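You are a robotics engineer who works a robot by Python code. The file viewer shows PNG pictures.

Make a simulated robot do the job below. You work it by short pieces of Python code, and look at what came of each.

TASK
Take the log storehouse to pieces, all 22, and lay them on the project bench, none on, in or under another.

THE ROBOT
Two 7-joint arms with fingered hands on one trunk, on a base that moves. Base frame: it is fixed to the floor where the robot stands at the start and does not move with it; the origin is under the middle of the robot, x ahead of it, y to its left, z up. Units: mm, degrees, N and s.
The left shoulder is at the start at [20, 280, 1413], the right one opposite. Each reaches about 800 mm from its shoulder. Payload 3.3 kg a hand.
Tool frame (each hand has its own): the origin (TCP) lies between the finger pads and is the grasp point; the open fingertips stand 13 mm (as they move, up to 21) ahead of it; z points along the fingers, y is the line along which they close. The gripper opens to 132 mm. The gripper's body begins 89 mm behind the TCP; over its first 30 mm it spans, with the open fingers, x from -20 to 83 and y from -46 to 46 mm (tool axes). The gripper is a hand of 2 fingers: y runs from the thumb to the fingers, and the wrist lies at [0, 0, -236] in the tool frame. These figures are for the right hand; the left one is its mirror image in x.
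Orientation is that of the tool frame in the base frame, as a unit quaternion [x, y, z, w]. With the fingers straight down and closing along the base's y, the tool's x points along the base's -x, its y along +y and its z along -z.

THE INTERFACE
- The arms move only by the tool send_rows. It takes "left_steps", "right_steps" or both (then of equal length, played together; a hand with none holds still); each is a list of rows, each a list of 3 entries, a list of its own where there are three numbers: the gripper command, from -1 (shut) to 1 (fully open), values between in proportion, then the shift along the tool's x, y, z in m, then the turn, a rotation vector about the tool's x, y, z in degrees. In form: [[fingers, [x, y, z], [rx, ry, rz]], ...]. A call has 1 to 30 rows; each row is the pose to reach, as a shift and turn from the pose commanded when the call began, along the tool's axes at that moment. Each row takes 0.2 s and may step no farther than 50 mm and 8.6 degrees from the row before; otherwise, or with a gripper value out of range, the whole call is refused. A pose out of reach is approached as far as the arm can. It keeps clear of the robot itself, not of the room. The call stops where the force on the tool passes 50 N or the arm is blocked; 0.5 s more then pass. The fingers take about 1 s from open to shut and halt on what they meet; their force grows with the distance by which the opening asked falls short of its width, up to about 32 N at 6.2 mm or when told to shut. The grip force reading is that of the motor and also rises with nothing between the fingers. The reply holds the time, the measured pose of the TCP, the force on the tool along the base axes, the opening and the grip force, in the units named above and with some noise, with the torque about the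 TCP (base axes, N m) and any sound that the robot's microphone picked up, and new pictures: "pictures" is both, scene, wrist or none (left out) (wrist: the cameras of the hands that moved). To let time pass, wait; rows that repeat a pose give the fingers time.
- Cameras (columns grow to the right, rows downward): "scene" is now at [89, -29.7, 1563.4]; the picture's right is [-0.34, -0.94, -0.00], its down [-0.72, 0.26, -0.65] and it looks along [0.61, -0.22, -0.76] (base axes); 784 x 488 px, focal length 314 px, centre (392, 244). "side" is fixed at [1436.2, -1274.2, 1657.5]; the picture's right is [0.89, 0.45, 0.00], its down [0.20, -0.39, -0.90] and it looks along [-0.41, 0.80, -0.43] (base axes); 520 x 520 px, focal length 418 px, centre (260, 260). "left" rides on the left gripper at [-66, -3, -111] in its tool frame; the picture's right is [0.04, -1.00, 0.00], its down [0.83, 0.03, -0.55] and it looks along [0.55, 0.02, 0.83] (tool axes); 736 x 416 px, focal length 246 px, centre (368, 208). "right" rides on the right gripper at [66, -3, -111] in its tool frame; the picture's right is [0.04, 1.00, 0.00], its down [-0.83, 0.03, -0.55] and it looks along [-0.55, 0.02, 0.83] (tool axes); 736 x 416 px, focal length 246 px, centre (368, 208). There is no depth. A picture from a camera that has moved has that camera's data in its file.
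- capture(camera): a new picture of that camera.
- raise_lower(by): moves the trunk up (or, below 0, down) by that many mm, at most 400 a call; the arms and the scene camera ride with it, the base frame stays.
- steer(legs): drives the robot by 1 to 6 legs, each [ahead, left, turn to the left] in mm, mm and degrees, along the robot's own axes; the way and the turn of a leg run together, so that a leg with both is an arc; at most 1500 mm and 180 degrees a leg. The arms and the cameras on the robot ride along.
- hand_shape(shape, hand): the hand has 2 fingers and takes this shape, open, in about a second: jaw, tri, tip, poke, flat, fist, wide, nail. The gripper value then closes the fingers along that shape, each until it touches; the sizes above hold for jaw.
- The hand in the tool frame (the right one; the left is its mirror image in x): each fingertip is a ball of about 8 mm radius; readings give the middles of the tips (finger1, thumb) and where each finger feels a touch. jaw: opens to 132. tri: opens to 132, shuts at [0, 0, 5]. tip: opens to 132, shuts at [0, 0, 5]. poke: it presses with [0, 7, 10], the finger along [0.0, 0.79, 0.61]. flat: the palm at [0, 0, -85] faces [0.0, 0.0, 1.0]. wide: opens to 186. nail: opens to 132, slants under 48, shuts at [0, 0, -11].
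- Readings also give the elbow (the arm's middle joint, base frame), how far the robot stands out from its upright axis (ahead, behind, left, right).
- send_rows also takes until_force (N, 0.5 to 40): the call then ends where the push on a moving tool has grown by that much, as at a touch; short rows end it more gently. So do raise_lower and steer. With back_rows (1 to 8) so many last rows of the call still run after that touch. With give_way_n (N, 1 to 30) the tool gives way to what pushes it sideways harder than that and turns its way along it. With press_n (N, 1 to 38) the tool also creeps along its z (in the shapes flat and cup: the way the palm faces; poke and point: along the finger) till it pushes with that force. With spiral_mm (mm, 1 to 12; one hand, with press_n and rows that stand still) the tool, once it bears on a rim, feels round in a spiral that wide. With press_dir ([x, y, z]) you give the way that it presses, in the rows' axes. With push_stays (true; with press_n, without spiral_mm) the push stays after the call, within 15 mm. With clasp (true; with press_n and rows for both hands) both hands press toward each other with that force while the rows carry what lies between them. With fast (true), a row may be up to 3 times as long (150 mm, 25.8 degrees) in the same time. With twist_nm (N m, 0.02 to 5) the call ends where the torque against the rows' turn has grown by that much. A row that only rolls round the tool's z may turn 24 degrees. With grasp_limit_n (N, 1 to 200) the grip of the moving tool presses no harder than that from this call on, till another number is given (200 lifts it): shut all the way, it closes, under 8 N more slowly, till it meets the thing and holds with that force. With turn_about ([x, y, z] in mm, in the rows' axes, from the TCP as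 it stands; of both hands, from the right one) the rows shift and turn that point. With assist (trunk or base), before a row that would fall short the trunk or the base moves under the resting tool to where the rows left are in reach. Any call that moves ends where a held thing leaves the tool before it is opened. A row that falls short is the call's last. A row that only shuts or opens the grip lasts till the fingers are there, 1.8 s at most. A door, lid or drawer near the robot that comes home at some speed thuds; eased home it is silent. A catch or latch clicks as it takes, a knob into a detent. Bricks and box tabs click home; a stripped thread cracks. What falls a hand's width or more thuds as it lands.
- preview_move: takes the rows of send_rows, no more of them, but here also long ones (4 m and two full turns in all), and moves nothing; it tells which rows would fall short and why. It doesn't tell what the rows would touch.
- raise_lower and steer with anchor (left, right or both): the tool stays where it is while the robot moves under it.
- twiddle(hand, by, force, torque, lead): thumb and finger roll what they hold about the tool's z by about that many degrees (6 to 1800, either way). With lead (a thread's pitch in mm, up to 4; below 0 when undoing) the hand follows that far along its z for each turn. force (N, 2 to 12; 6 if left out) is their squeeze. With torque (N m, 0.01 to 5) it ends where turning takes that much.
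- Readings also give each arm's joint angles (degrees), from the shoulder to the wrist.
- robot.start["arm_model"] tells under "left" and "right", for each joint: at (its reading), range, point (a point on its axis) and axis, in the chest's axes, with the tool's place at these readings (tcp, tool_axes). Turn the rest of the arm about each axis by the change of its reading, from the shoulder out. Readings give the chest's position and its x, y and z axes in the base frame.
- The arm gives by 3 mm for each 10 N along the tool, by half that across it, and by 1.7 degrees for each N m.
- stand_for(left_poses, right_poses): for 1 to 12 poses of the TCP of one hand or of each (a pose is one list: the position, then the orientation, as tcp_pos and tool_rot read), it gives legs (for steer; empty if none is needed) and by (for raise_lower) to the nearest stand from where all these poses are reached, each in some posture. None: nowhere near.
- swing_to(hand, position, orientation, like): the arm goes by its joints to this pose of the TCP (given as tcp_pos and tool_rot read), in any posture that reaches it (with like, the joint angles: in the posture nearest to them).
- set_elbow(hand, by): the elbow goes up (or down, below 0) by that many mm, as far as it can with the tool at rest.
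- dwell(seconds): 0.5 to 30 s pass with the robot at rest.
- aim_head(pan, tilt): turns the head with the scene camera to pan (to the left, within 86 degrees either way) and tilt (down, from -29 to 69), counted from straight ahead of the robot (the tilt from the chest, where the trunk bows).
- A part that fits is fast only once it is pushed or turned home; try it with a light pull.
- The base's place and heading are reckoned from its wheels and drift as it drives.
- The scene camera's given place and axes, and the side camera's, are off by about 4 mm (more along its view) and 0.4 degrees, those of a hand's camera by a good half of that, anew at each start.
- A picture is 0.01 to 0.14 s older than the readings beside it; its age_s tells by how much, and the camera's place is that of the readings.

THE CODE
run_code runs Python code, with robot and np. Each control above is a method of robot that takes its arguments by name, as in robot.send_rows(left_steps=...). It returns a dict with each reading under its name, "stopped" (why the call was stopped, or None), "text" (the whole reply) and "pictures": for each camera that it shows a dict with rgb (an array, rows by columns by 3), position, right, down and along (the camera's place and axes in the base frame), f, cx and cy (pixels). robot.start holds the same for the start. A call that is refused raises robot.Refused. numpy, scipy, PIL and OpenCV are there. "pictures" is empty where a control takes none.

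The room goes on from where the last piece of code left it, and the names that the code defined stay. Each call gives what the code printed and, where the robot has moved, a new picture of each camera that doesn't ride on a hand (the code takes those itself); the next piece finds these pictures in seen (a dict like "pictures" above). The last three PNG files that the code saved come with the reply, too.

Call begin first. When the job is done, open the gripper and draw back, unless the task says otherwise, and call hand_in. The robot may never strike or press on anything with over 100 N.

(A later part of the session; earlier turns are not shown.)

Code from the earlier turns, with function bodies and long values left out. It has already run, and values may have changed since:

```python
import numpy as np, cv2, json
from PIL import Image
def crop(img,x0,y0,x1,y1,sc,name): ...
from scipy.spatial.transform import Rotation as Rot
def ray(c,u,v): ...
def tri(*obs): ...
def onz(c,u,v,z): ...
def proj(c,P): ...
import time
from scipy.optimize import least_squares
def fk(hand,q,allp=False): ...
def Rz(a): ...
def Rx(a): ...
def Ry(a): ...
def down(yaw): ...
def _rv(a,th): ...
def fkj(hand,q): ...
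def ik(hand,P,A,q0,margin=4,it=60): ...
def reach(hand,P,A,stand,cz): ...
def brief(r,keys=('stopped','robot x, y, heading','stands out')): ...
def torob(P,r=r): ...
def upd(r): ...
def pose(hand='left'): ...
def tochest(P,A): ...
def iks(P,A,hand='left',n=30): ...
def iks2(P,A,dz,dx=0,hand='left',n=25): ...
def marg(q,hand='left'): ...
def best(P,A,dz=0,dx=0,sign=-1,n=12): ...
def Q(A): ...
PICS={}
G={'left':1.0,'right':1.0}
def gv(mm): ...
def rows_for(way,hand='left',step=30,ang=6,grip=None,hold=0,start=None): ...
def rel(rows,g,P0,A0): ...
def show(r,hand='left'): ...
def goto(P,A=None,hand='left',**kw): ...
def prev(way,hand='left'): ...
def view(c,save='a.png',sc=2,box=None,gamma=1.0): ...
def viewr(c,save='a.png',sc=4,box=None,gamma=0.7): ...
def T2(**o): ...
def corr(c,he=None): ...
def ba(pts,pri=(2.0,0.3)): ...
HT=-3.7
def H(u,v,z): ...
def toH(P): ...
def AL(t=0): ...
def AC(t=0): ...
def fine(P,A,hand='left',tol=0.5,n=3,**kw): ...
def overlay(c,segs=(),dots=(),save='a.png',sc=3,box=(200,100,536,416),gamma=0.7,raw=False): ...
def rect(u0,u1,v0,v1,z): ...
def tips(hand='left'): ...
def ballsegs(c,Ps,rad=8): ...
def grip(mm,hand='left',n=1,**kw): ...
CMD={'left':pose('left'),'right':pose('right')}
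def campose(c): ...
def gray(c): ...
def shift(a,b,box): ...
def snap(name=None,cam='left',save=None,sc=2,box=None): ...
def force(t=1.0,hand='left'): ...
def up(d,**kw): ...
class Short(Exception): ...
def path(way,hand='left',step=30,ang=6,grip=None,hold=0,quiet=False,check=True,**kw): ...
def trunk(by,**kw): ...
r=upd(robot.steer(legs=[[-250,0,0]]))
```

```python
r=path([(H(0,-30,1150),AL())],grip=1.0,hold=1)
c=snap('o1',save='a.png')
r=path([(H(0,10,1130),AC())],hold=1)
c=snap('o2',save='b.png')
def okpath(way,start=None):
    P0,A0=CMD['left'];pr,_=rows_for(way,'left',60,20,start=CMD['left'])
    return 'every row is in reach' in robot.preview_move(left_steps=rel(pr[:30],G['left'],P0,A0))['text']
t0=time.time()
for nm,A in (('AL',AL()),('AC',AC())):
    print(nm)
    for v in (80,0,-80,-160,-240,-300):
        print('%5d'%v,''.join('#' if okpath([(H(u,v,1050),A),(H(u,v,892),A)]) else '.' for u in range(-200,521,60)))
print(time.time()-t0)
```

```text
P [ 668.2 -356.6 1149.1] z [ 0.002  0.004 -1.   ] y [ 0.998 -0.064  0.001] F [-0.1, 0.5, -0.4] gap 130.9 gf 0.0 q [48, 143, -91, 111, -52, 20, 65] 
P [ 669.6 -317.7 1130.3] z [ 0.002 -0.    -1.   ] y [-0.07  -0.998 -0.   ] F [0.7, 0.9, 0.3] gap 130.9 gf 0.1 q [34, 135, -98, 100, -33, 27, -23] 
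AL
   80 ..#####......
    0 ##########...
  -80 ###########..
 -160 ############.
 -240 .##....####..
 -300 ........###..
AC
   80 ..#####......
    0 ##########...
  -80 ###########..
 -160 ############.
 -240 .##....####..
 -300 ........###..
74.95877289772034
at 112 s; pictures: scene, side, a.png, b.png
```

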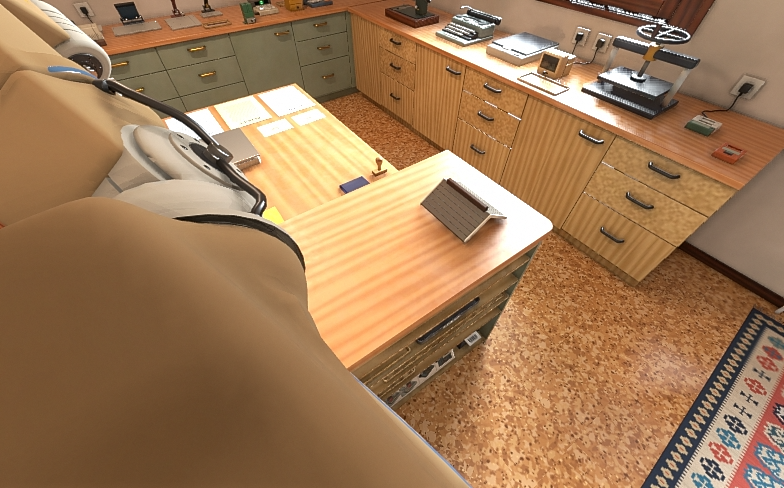

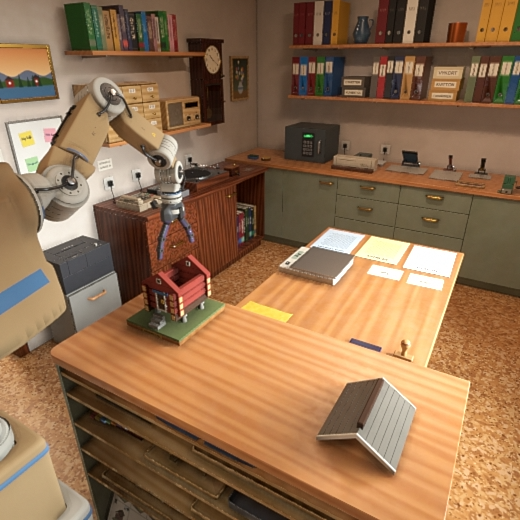

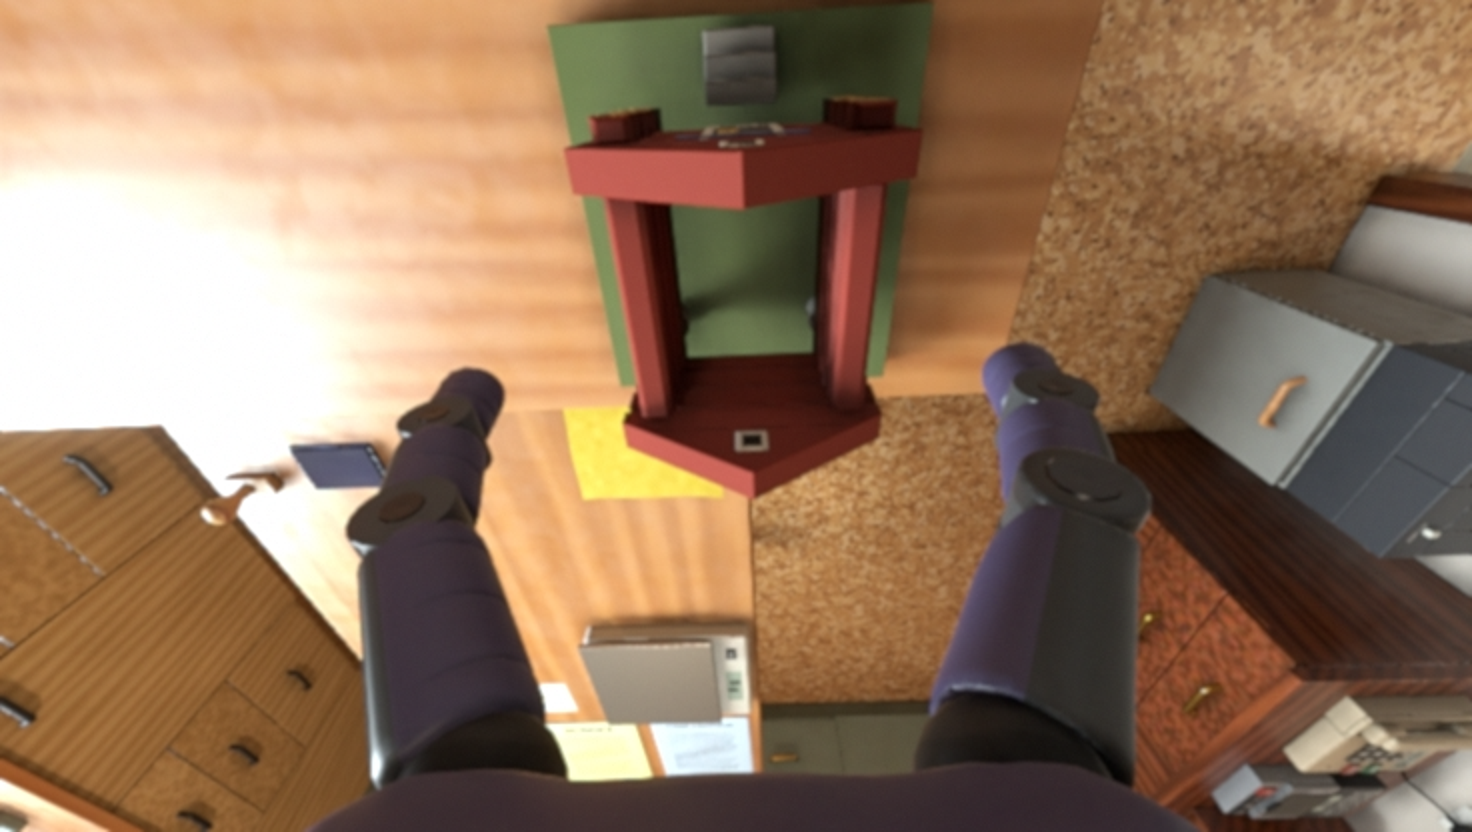

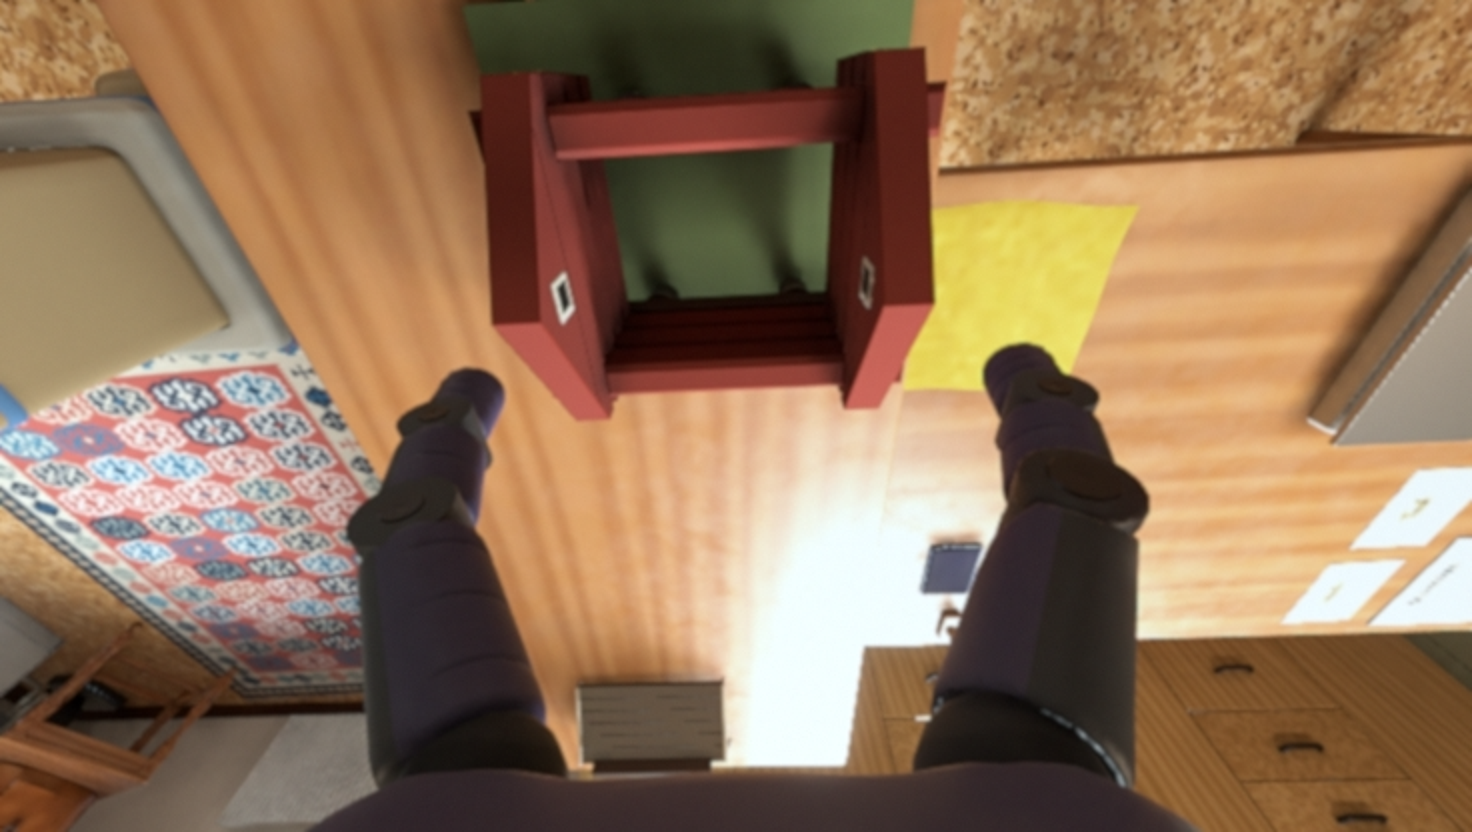

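```python
g={'Fapex_f':dict(o1=(744,151),o2=(494,324)),'Fapex_b':dict(o1=(746,208),o2=(540,322)),
'Bapex_f':dict(o1=(753,470),o2=(881,305)),'Bapex_b':dict(o1=(755,499),o2=(934,303)),
'F+f':dict(o1=(566,150),o2=(577,419)),'F+b':dict(o1=(575,194),o2=(609,418)),
'F-f':dict(o1=(921,129),o2=(481,74)),'F-b':dict(o1=(917,177),o2=(529,72)),
'B+f':dict(o1=(625,424),o2=(846,408)),'B+b':dict(o1=(628,446),o2=(879,407)),
'B-f':dict(o1=(878,412),o2=(875,50)),'B-b':dict(o1=(878,435),o2=(924,47))}
GX={}
for k,o in g.items():
    x,e=T2(**o);GX[k]=x;print(k,toH(x).round(1),e)
print('plate',[toH(onz(PICS['o1'],u/2,v/2,901)).round(1) for u,v in [(549,26),(933,3),(621,386),(884,376)]])
```

```text
Fapex_f [  -2.5  -78.4 1075.8] [2.3, 2.3]
Fapex_b [  -2.9  -60.9 1077.1] [2.0, 2.0]
Bapex_f [  -3.1   59.6 1075.5] [1.6, 1.6]
Bapex_b [  -3.6   77.3 1077.2] [1.6, 1.6]
F+f [  71.4  -77.7 1027.1] [1.9, 1.9]
F+b [  71.3  -60.6 1027.6] [1.9, 1.9]
F-f [ -76.7  -79.3 1026.8] [1.6, 1.6]
F-b [ -76.9  -61.5 1029.1] [2.0, 2.0]
B+f [  69.6   61.8 1028.6] [2.0, 2.0]
B+b [  71.    79.2 1026.4] [2.0, 2.0]
B-f [ -77.2   62.  1023.4] [0.9, 0.9]
B-b [ -78.    78.4 1024.4] [1.8, 1.8]
plate [array([ 103.5, -132.2,  901. ]), array([-115.7, -133. ,  901. ]), array([103.3, 107.1, 901. ]), array([-117.6,  107. ,  901. ])]
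at 112 s; pictures: none, as the robot has not moved
```

```python
views=[('k1',H(-40,0,1115),AC()),('k2',H(30,40,1130),AC(-45)),('k3',H(0,20,1120),Ry(15)@AC()),('k4',H(-20,0,1125),Ry(-15)@AC()),('k5',H(0,0,1125),AC(45)),('k6',H(0,10,1115),AL()),('k7',H(0,20,1125),Rx(-15)@AL()),('k8',H(10,0,1125),AL(45)),('k9',H(10,10,1130),AL(80))]
for n,P,A in views:
    try:
        r=goto(P,A,hold=3,quiet=True);c=snap(n)
        Pm,Am=pose();print(n,(Pm-P).round(1),np.degrees(Rot.from_matrix(Am@A.T).as_rotvec()).round(2),np.round(r['left_joint angles']))
    except Short as e: print(n,'short',str(e)[:150])
r=goto(H(0,0,1130),AC(),hold=1)
ims=[cv2.resize(PICS[n]['rgb'],(490,277)) for n,_,_ in views if n in PICS]
while len(ims)%3: ims.append(ims[0]*0)
Image.fromarray(np.vstack([np.hstack(ims[i:i+3]) for i in range(0,len(ims),3)])).save('a.png')
```

```text
k1 [-2.2 -0.5  0.1] [-0.   -0.11 -0.2 ] [  38.  137. -107.  100.  -29.   26.  -27.]
k2 [-0.5 -0.9 -0.4] [0.   0.   0.03] [ 22. 129. -93.  93. -24.  33. -60.]
k3 [-1.  -1.3  0. ] [-0.01 -0.05 -0.23] [ 19. 125. -84.  96. -43.  26. -17.]
k4 [-2.1 -1.9 -0.2] [ 0.13 -0.06 -0.33] [  48.  143. -114.   99.  -20.   33.  -31.]
k5 [-1.2 -1.6 -1.3] [ 0.01 -0.36 -0.08] [ 42. 136. -97. 102. -41.  24.  20.]
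k6 [-1.8 -0.7  0.8] [-0.01 -0.16 -0.03] [ 50. 134. -97.  98. -49.  22.  60.]
k7 [ 0.1  0.4 -1.3] [ 0.05 -0.03 -0.22] [ 38. 120. -97.  71. -54.  51.  48.]
k8 [-0.2 -2.5 -0.8] [-0.14 -0.31  0.03] [ 59. 136. -92. 100. -62.  17. 104.]
k9 [-1.  -1.  -0.3] [ 0.    0.   -0.19] [ 62. 134. -90.  96. -68.  17. 135.]
P [ 668.2 -328.2 1129.4] z [-0.004  0.004 -1.   ] y [-0.064 -0.998 -0.004] F [0.4, -0.5, 0.1] gap 130.9 gf 0.1 q [36, 136, -97, 103, -35, 25, -22]
at 136 s; pictures: scene, side, a.png
```

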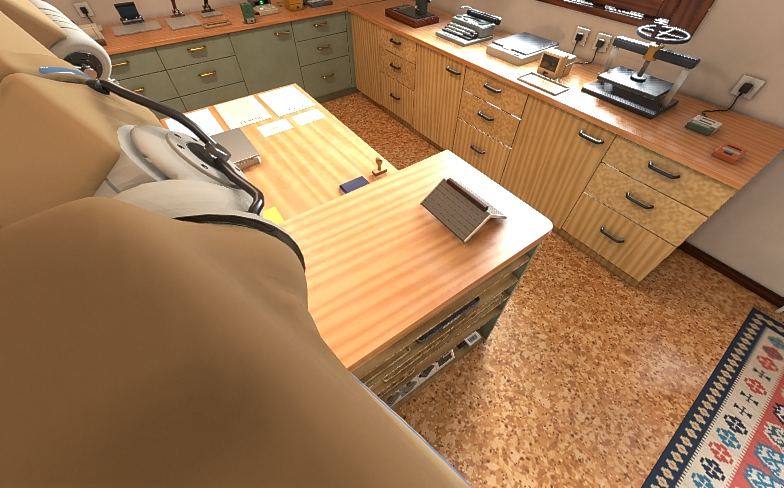

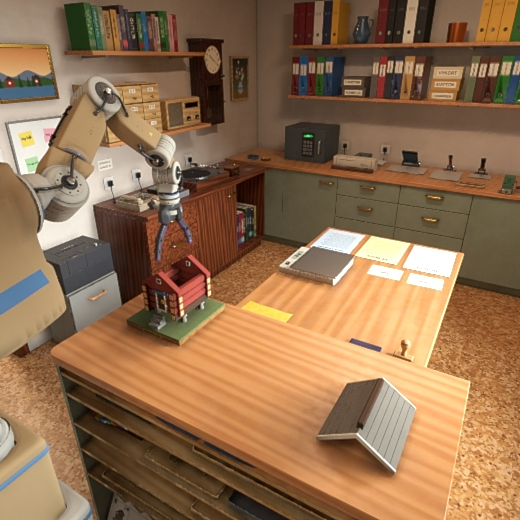

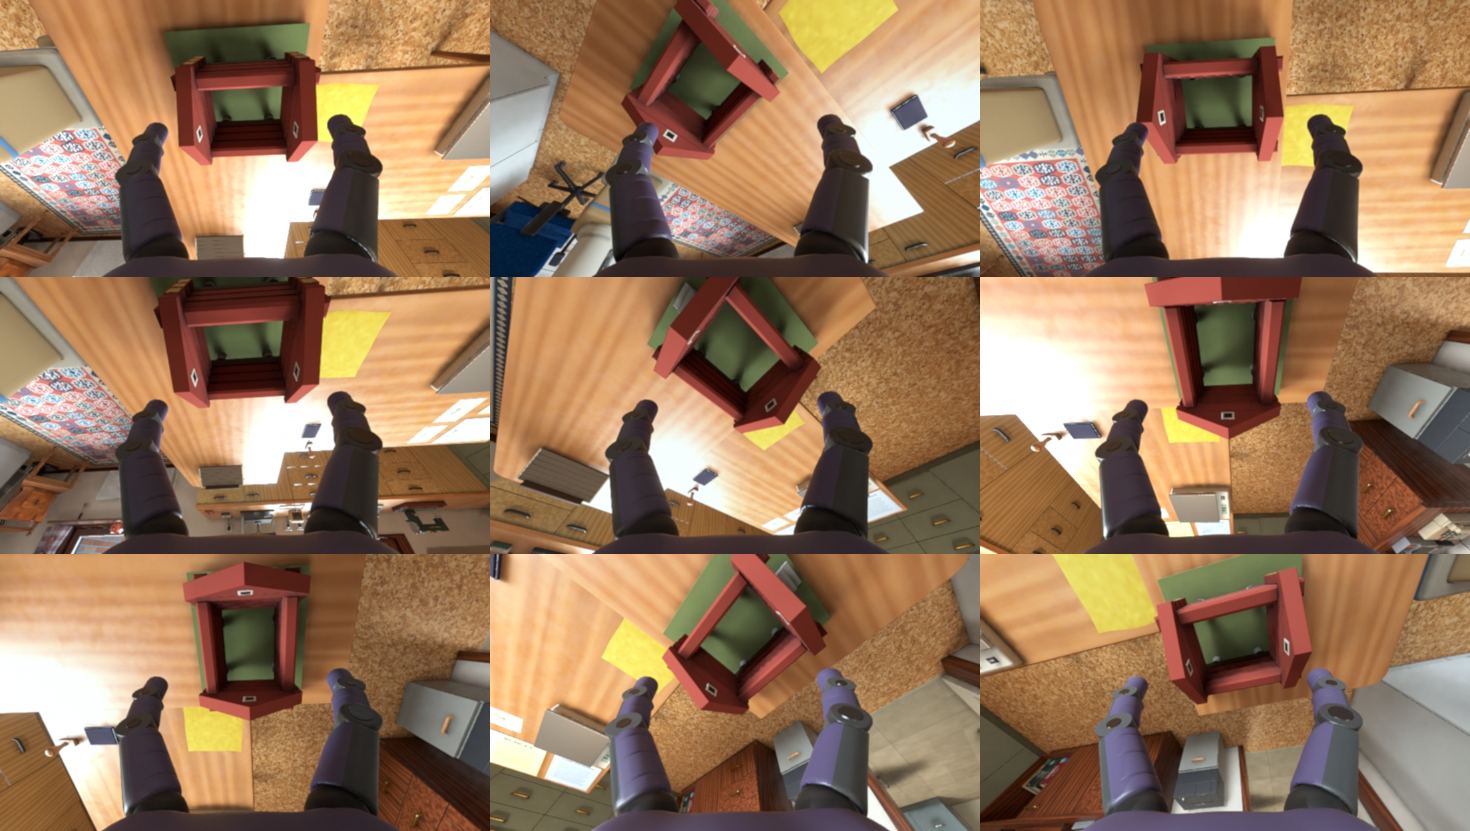

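```python
from scipy.ndimage import map_coordinates,gaussian_filter
def lab(c):
    if 'lab' not in c:
        im=(c['rgb']/255.)**0.6*255
        c['lab']=gaussian_filter(im,(0.6,0.6,0))
    return c['lab']
def fingermask(c):
    im=c['rgb'].astype(int);m=((im[...,2]>=im[...,1]+4)&(im[...,2]>=im[...,0]-8))|((np.abs(im[...,0]-im[...,2])<14)&(np.abs(im[...,0]-im[...,1])<14)&(im.sum(2)<400))
    m[:165]=False
    m=cv2.morphologyEx(m.astype(np.uint8),cv2.MORPH_OPEN,np.ones((5,5),np.uint8))
    return cv2.dilate(m,np.ones((11,11),np.uint8))>0
def edgepts(c,cc,a,b,w=5,n=10,thr=3.0,mask=None):
    out=[];L=lab(c);ts=np.linspace(0.12,0.88,n);pa,pb=proj(cc,a),proj(cc,b);d=pb-pa
    if np.linalg.norm(d)<6: return out
    d/=np.linalg.norm(d);nn=np.array([-d[1],d[0]]);ss=np.arange(-w-1,w+1.01,0.25)
    for t in ts:
        p=proj(cc,a+(b-a)*t)
        if not(w+3<p[0]<733-w and w+3<p[1]<413-w): continue
        if mask is not None and mask[int(p[1]),int(p[0])]: continue
        prof=0
        for k in(-1.5,0,1.5):
            q=p+k*d+ss[:,None]*nn-0.5
            prof=prof+np.stack([map_coordinates(L[...,j],[q[:,1],q[:,0]],order=1) for j in range(3)],1)/3
        gr=np.linalg.norm(prof[8:]-prof[:-8],axis=1)/2;s2=ss[4:-4]
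        i=np.argmax(gr*np.exp(-0.5*(s2/(w*1.0))**2))
        while 0<i<len(gr)-1 and max(gr[i-1],gr[i+1])>gr[i]: i+=1 if gr[i+1]>gr[i] else -1
        if gr[i]<thr or i in(0,len(gr)-1): continue
        out.append((t,p+nn*s2[i],nn))
    return out
def gmodel(x):
    u0,v0,th,sep,t,hw,ze,za=x;o=[]
    def W(u,v,z): return H(*(Rz(th)@[u,v,0]+[u0,v0,z]))
    for s_ in(-1,1):
        for e in(-1,1):
            v=s_*sep+e*t/2
            o+=[(W(0,v,za),W(hw,v,ze)),(W(0,v,za),W(-hw,v,ze))]
        v1,v2=s_*sep-t/2,s_*sep+t/2
        o+=[(W(0,v1,za),W(0,v2,za)),(W(hw,v1,ze),W(hw,v2,ze)),(W(-hw,v1,ze),W(-hw,v2,ze))]
    return o
names=['o1','o2']+[n for n,_,_ in views]
x=np.r_[[-3,0,0,69.3,17.5,74,1027,1076.5],np.zeros(6),np.zeros(6*len(names))]
def camk(n,x):
    i=names.index(n);return corr(PICS[n],x[8:14]+x[14+6*i:20+6*i])
MASKS={n:fingermask(PICS[n]) for n in names}
for w in (7,5,3,2.5):
    obs=[];S=gmodel(x[:8])
    for n in names:
        cc=camk(n,x)
        for j,(a,b) in enumerate(S):
            e=edgepts(PICS[n],cc,a,b,w=w,n=8 if j%7<4 else 3,mask=MASKS[n])
            if e: obs.append((n,j,np.array([q[0] for q in e]),np.array([q[1] for q in e]),np.array([q[2] for q in e])))
    def res(x):
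        S=gmodel(x[:8]);cs={n:camk(n,x) for n in names}
        o=[((proj(cs[n],S[j][0]+t[:,None]*(S[j][1]-S[j][0]))-p)*nn).sum(1)/0.6 for n,j,t,p,nn in obs]
        return np.r_[np.concatenate(o),x[8:11]/2.5,x[11:14]/0.3,(x[14:].reshape(-1,6)/[0.5,0.5,0.5,0.08,0.08,0.08]).ravel()]
    f=least_squares(res,x,loss='soft_l1',max_nfev=15);x=f.x
    print(w,x[:8].round(2),x[8:14].round(2),np.median(np.abs(f.fun))*0.6,len(f.fun))
print(x[14:].reshape(-1,6).round(2));print(np.sqrt(np.diag(np.linalg.inv(f.jac.T@f.jac))[:14]).round(2))
XCAL=x.copy()
overlay(camk('k1',x),gmodel(x[:8]),raw=True,box=(200,0,536,300),save='a.png');overlay(camk('k7',x),gmodel(x[:8]),raw=True,box=(200,0,536,300),save='b.png')
```

```text
7 [-1.06000e+00 -1.40000e-01  1.00000e-02  6.99800e+01  1.79900e+01
  7.50200e+01  1.02703e+03  1.07588e+03] [ 0.65 -0.88 -0.85 -0.17 -0.5   0.17] 0.2603383953692239 911
5 [-1.00000e+00 -1.50000e-01 -5.00000e-02  6.99800e+01  1.79600e+01
  7.48900e+01  1.02802e+03  1.07671e+03] [ 0.6  -0.47 -1.57 -0.19 -0.5   0.21] 0.24882172728527296 915
3 [-9.20000e-01 -1.10000e-01 -8.00000e-02  6.97000e+01  1.77800e+01
  7.45100e+01  1.02841e+03  1.07687e+03] [ 0.4  -0.42 -0.99 -0.17 -0.47  0.24] 0.23766029118403778 914
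2.5 [-9.30000e-01 -1.20000e-01 -1.10000e-01  6.96000e+01  1.77300e+01
  7.44100e+01  1.02867e+03  1.07706e+03] [ 0.4  -0.28 -0.91 -0.15 -0.47  0.27] 0.23825154794954356 911
[[-1.97  0.48  0.18 -0.15 -0.01 -0.14]
 [ 0.08  0.19  0.75 -0.01  0.02  0.04]
 [ 0.08  0.02 -0.2  -0.02  0.08  0.05]
 [ 0.13 -0.64  0.68  0.07 -0.02 -0.02]
 [-0.05 -0.1  -0.74  0.06 -0.    0.04]
 [-0.34 -0.   -0.07  0.02  0.03  0.03]
 [-0.12 -0.03 -0.3  -0.03 -0.02 -0.02]
 [ 0.55  0.03 -0.99 -0.05  0.01 -0.04]
 [ 0.09  0.23  0.22 -0.02 -0.01  0.01]
 [ 0.21 -0.08  0.01  0.06 -0.02 -0.02]
 [ 0.02 -0.2   0.14  0.01 -0.05  0.04]]
[0.24 0.26 0.31 0.55 0.15 0.59 1.45 1.32 0.49 0.75 1.64 0.07 0.17 0.26]
at 136 s; pictures: a.png, b.png
```

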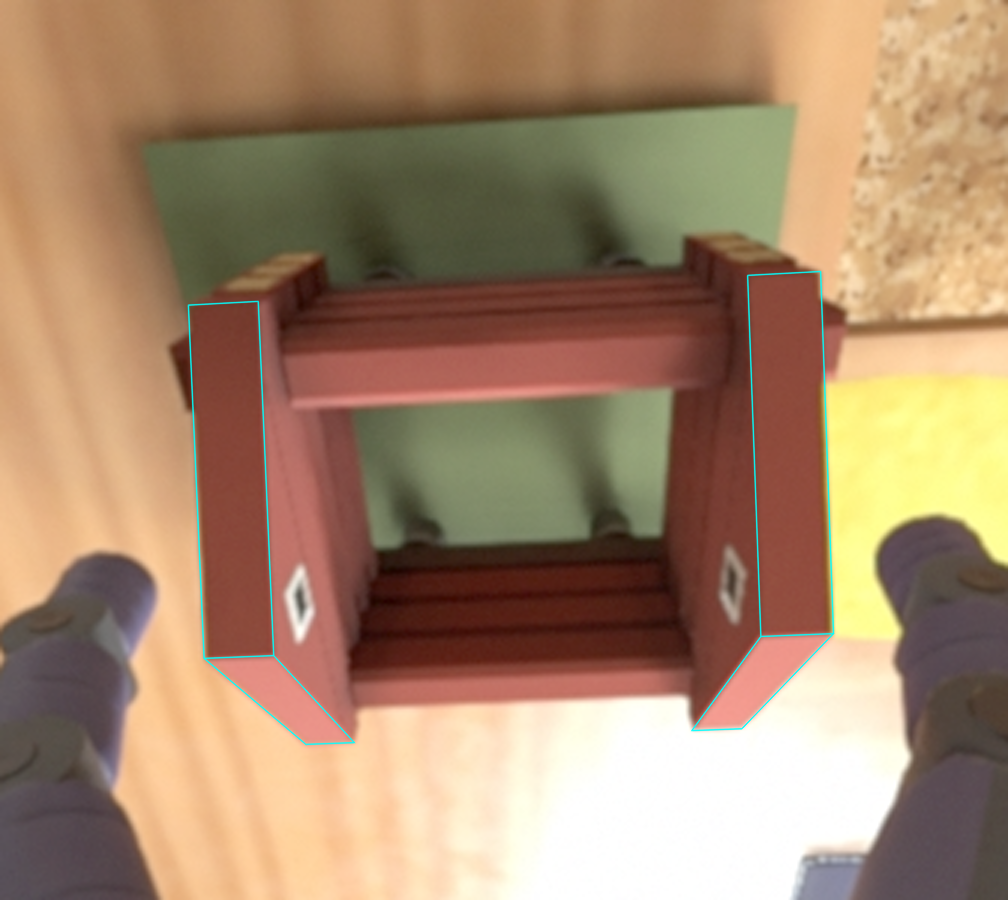

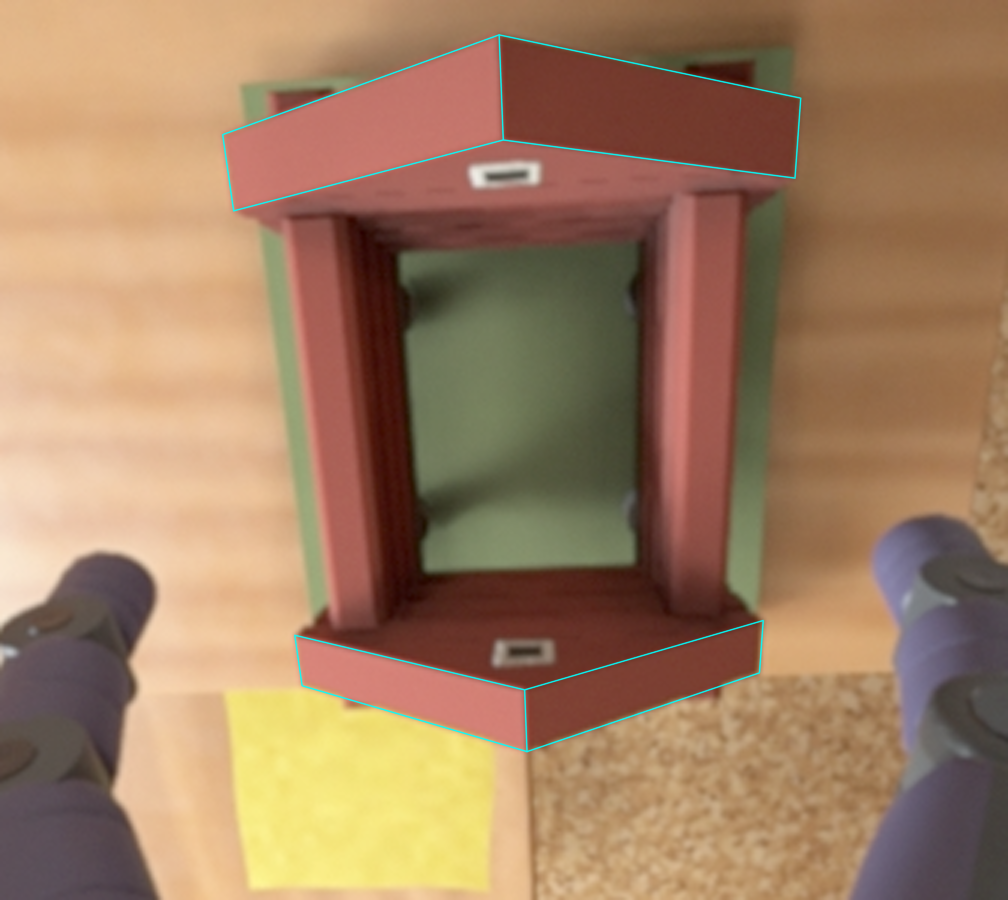

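```python
HE=XCAL[8:14].copy()
HO=H(XCAL[0],XCAL[1],0);HT=HT+XCAL[2]
GM=np.r_[0,0,0,XCAL[3:8]]
print(HO,HT)
YOFF=0.5  # middle between the tips lies at tool y=-0.5
def at(u,v,z,A): return H(u,v,z)+A[:,1]*YOFF
A=AC()
r=goto(at(0,-69.7,1100,A),A,grip=gv(38),hold=3)
c=snap('g1a');overlay(c,gmodel(GM)+ballsegs(c,c['tips']),box=(200,0,536,330),save='a.png')
r=goto(at(0,-69.7,1058,A),A,step=5,until_force=3,hold=3)
c=snap('g1b');overlay(c,gmodel(GM)+ballsegs(c,c['tips']),box=(200,0,536,330),save='b.png')
```

```text
[ 668.06869728 -326.05818844    0.        ] -3.8148624611588673
P [ 663.3 -396.5 1100.8] z [-0.    -0.002 -1.   ] y [-0.072 -0.997  0.002] F [0.3, 0.8, -1.1] gap 37.8 gf 0.0 q [42, 140, -102, 120, -34, 11, -19] 
P [ 664.  -395.9 1056.4] z [-0.    -0.002 -1.   ] y [-0.07  -0.998  0.002] F [-0.2, 1.1, 1.0] gap 37.7 gf 0.0 q [46, 134, -110, 117, -30, 6, -19]
at 141 s; pictures: scene, side, a.png, b.png
```

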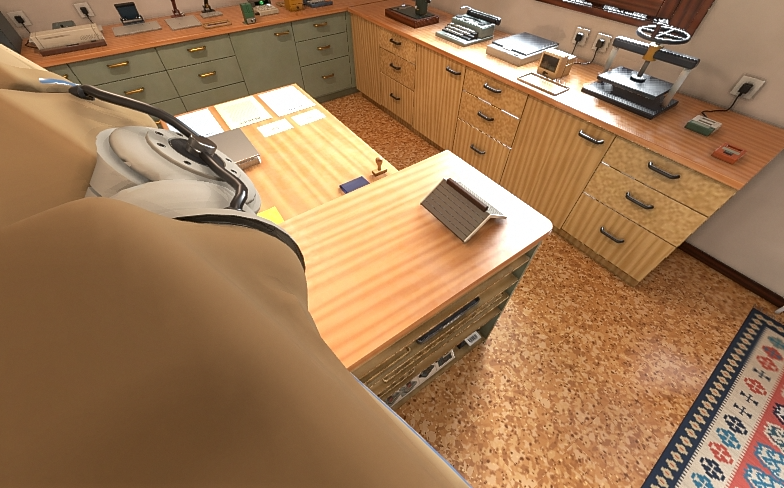

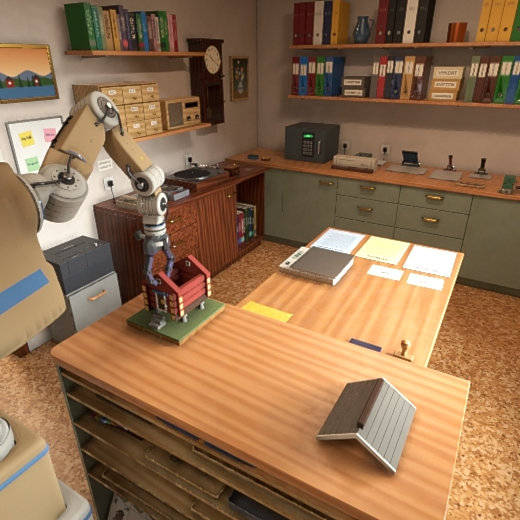

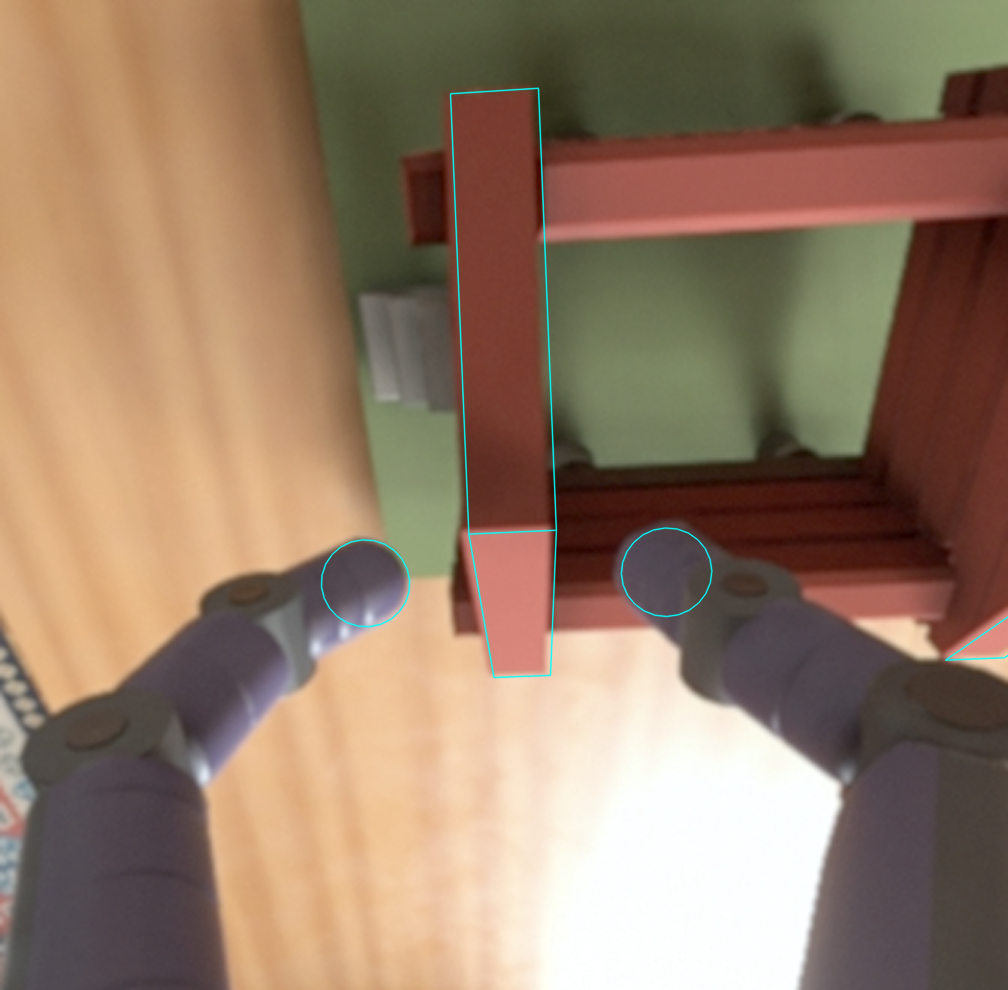

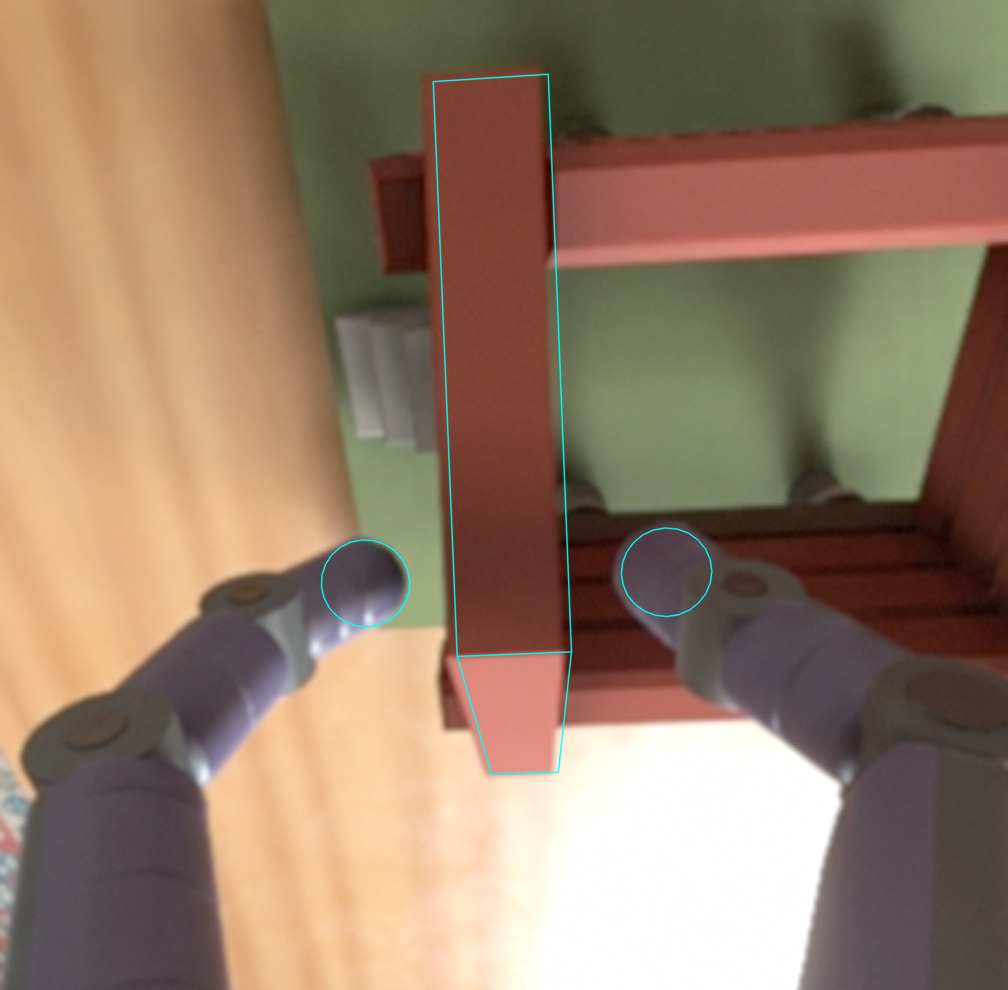

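```python
YOFF=-0.2
def fit_shift(c,segs,cen,ws=(5,3),pri=(3,3,1.0,1.5),n=10,thr=3.0):
    cc=corr(c);mask=fingermask(c);x=np.zeros(4);RH=Rz(HT)
    def mv(P,x): return cen+Rz(x[2])@(P-cen)+RH@[x[0],x[1],0]+[0,0,x[3]]
    for w in ws:
        obs=[]
        for a,b in segs:
            e=edgepts(c,cc,mv(a,x),mv(b,x),w=w,n=max(3,int(n*np.linalg.norm(b-a)/90)),mask=mask,thr=thr)
            if e: obs.append((a,b,np.array([q[0] for q in e]),np.array([q[1] for q in e]),np.array([q[2] for q in e])))
        def res(x):
            return np.r_[np.concatenate([((proj(cc,mv(a,x)+t[:,None]*(mv(b,x)-mv(a,x)))-p)*nn).sum(1)/0.6 for a,b,t,p,nn in obs]),x/np.array(pri)]
        f=least_squares(res,x,loss='soft_l1');x=f.x
    return x,np.median(np.abs(f.fun[:-4]))*0.6,len(f.fun)-4,[(mv(a,x),mv(b,x)) for a,b in segs]
x,e,n,sg=fit_shift(PICS['g1b'],gmodel(GM)[:7],H(0,-69.7,1058));print(x.round(2),e,n)
r=goto(at(0,-69.7+x[1],1058,A),A,step=1,hold=2,quiet=True)
def close_and_lift(limit=10,expect=18,lifts=(2,3,4,6),fmax=1.6):
    F0=force(0.6)
    r=grip(0,grasp_limit_n=limit);F=force(0.8)
    print('closed gap',r['left_finger_gap'],'gf',r['left_grip_force'],'F0',F0,'F',F,'touch',r.get('left_touch'))
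    if not(expect-5<r['left_finger_gap']<expect+3): print('ODD GAP');return False
    for k in range(3):
        if np.linalg.norm(F[:2])<0.7: break
        P,A=CMD['left'];d=np.r_[F[:2],0]*0.2;d*=min(1,0.7/np.linalg.norm(d))
        goto(P+d,A,hold=1,quiet=True,check=False);F=force(0.8);print(' eased',d.round(2),F)
    for d in lifts:
        r=up(d,step=1.5,hold=3,quiet=True,until_force=4,check=False);F=np.array(r.get('left_mean force',r['left_ft_force']))
        print('  z',round(CMD['left'][0][2],1),F,r['left_finger_gap'],r['stopped'] or '')
        if r['stopped'] or abs(F[2])>fmax: print('HEAVY');return False
    return True
ok=close_and_lift()
c=snap('g1c');overlay(c,gmodel(GM)[7:],box=(200,0,700,330),save='a.png',sc=2.5)
```

```text
[-0.9  -1.51 -0.01  1.32] 0.16932847204003704 45
closed gap 15.1 gf 9.7 F0 [0.35 0.21 0.45] F [-0.29  0.07  0.15] touch [[-0.3, 9.5, 4.8], [-0.3, -8.8, 4.2]]
  z 1060.0 [ 0.15 -0.09 -0.51] 14.1 
  z 1063.0 [-0.03  0.09 -0.49] 14.1 
  z 1067.0 [ 0.05  0.28 -0.37] 14.1 
  z 1073.0 [-0.18  0.04 -0.55] 14.1
at 150 s; pictures: scene, side, a.png
```

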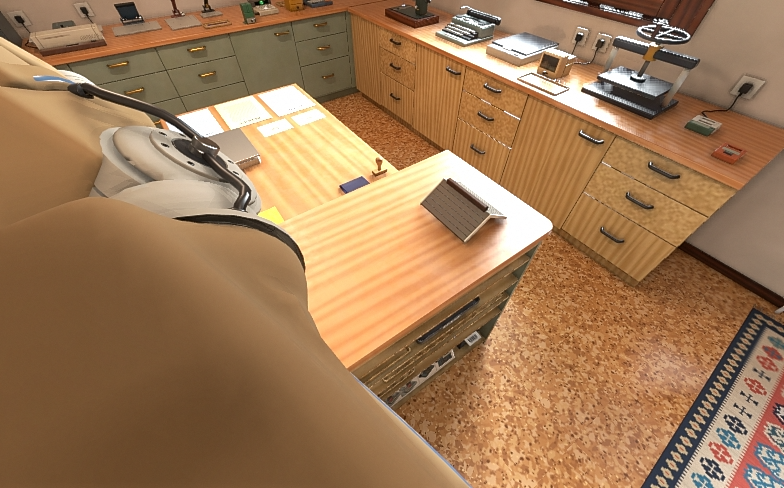

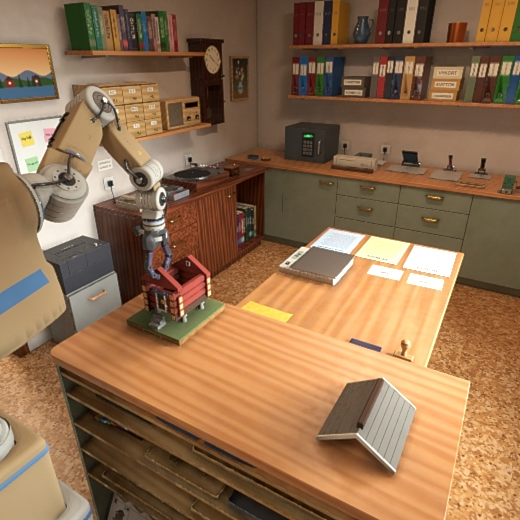

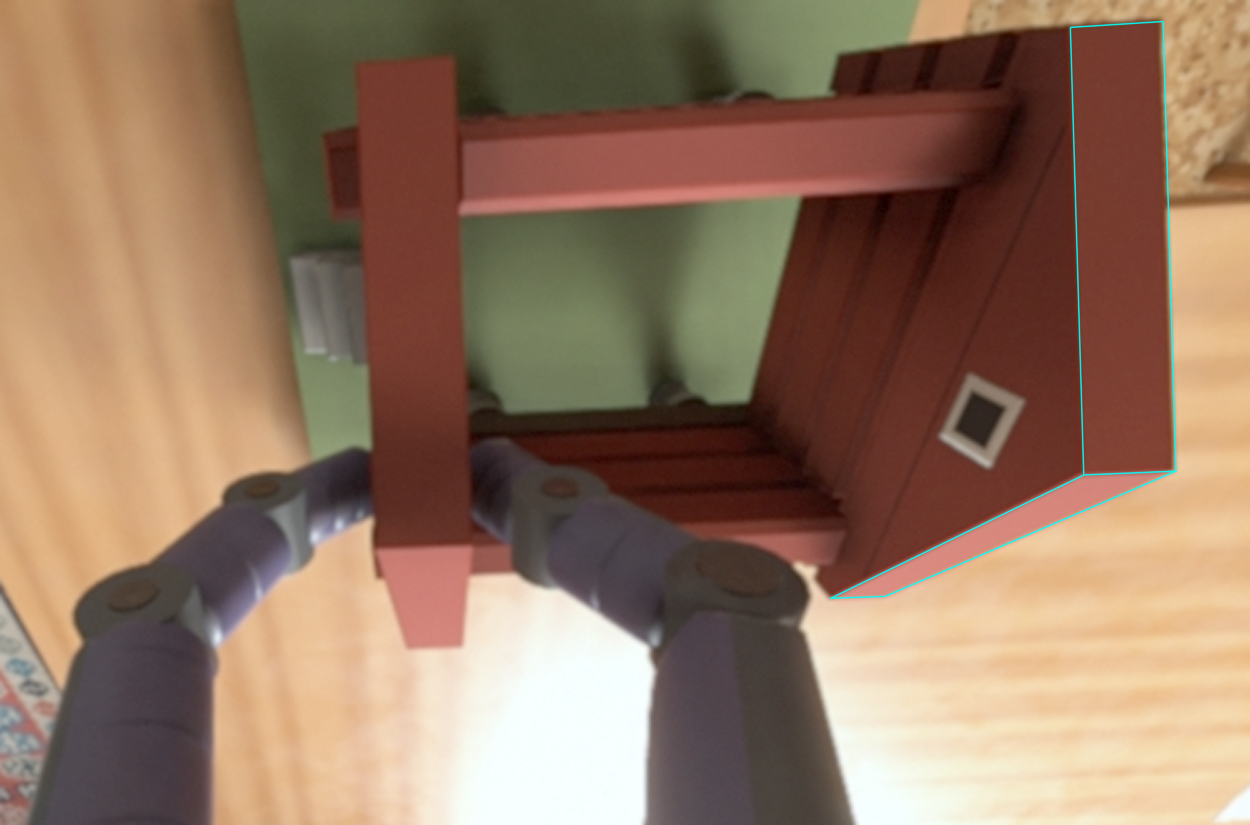

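```python
def drive(d):
    r=upd(robot.steer(legs=[[d,0,0]]));brief(r)
    for h in CMD: CMD[h]=pose(h)
    return r
def setdown(P,A,zexp,above=12,below=8,f=1.5):
    goto([P[0],P[1],zexp+above],A,step=20,hold=1,quiet=True)
    r=goto([P[0],P[1],zexp-below],A,step=1.5,until_force=f,quiet=True)
    z=pose()[0][2];F=force(0.8);print('down at z',z,'exp',zexp,'F',F,'stopped',bool(r['stopped']))
    return bool(r['stopped']),z,F
r=up(52,step=12,quiet=True)
r=path([(H(150,-60,1125),AC()),(H(215,50,1080),AC())],step=20)
drive(285)
print(toH(CMD['left'][0]))
P=H(500,50,0);st=setdown(P,AC(),937,above=16,below=10)
c=snap('g1d',save='a.png')
```

```text
P [ 885.5 -290.2 1080.9] z [ 0.004  0.002 -1.   ] y [-0.07  -0.998 -0.002] F [0.0, 0.1, -1.1] gap 14.0 gf 9.6 q [3, 103, -39, 70, -59, 24, -18] 
   > left_touch: [[0.8, 8.5, 5.4], [0.0, -8.5, 3.5]]
{'stopped': None, 'robot x, y, heading': [941.6, -1007.9, -3.7], 'stands out': [469.0, 300.0, 773.0, 502.0]}
[ 494.98795743   51.7056541  1081.3       ]
down at z 925.4 exp 937 F [-0.18 -0.18 -0.55] stopped False
at 165 s; pictures: scene, side, a.png
```

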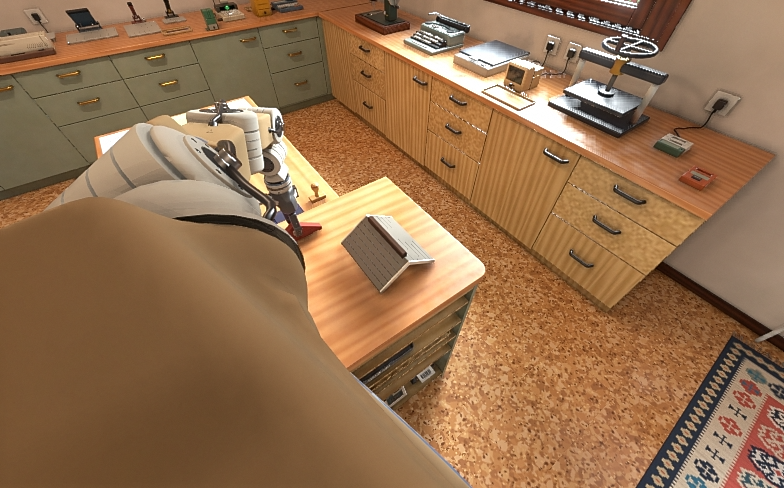

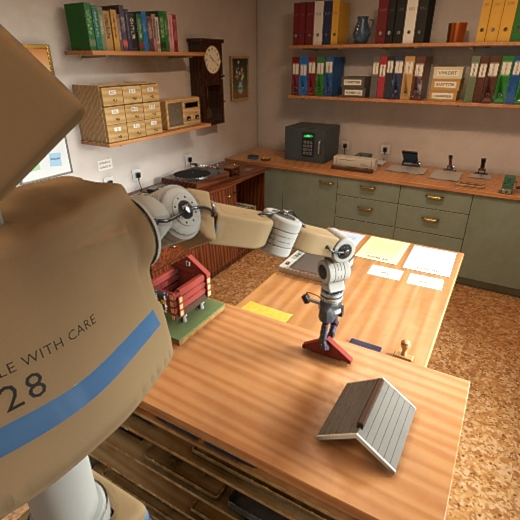

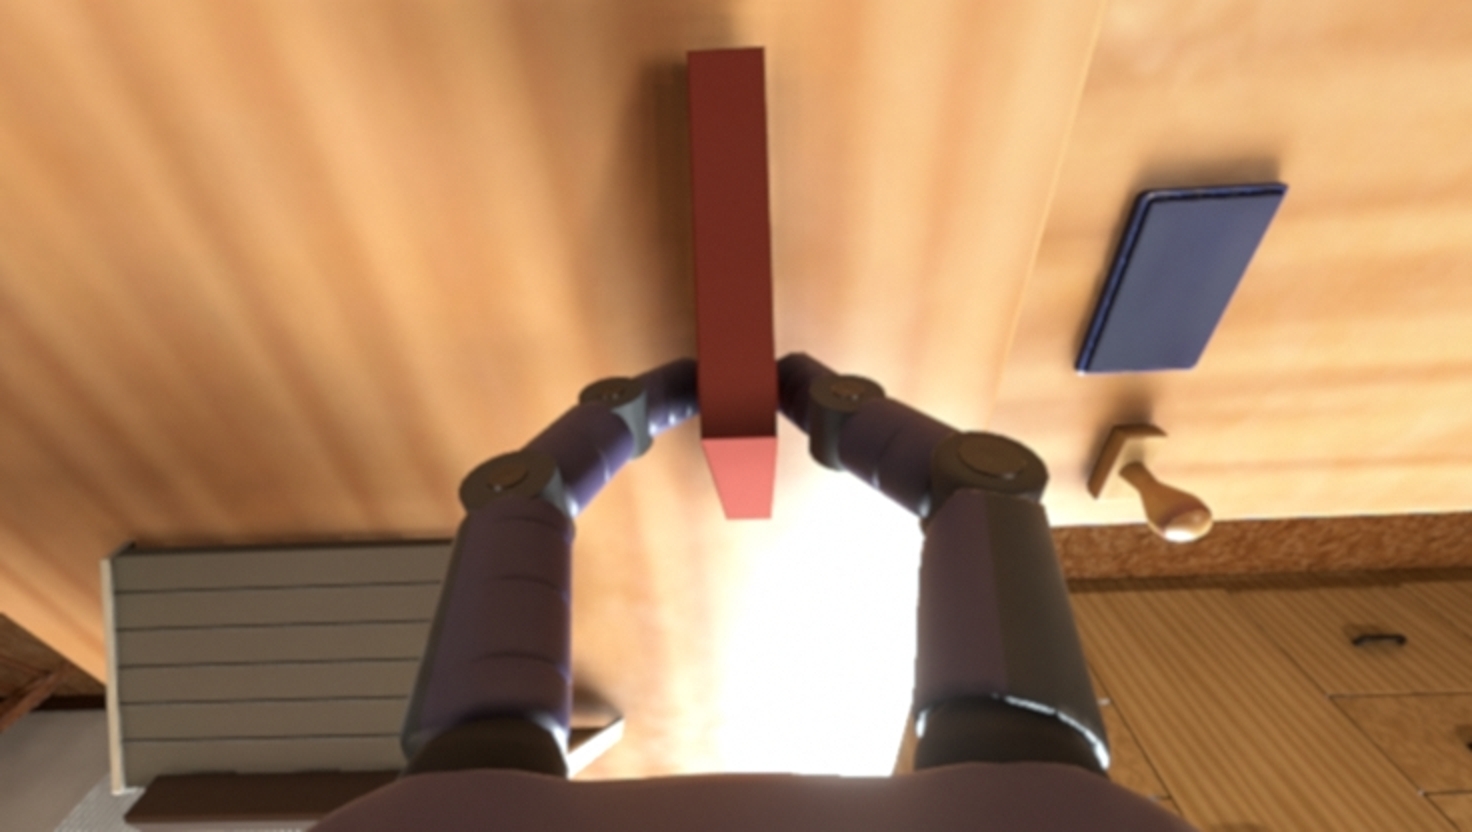

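```python
P=CMD['left'][0].copy()
r=goto([P[0],P[1],912],AC(),step=1.5,until_force=1.5)
print(force(),pose()[0])
c=snap('g1d',save='a.png')
```

```text
P [1170.1 -309.4  921.7] z [ 0.004  0.002 -1.   ] y [-0.07  -0.998 -0.002] F [-0.7, 0.3, 0.0] gap 14.2 gf 9.9 q [31, 66, -44, 17, -67, 4, -57] STOP:stopped in row 4 (left hand): the force on the tool changed by as much as was asked; the commanded pose now lies on the row's line, as far along as the tool got
   > left_touch: [[0.1, 8.9, 4.6], [-0.2, -9.0, 3.4]]
[-0.21 -0.32  0.61] [1170.6 -309.1  921.6]
at 168 s; pictures: scene, side, a.png
```

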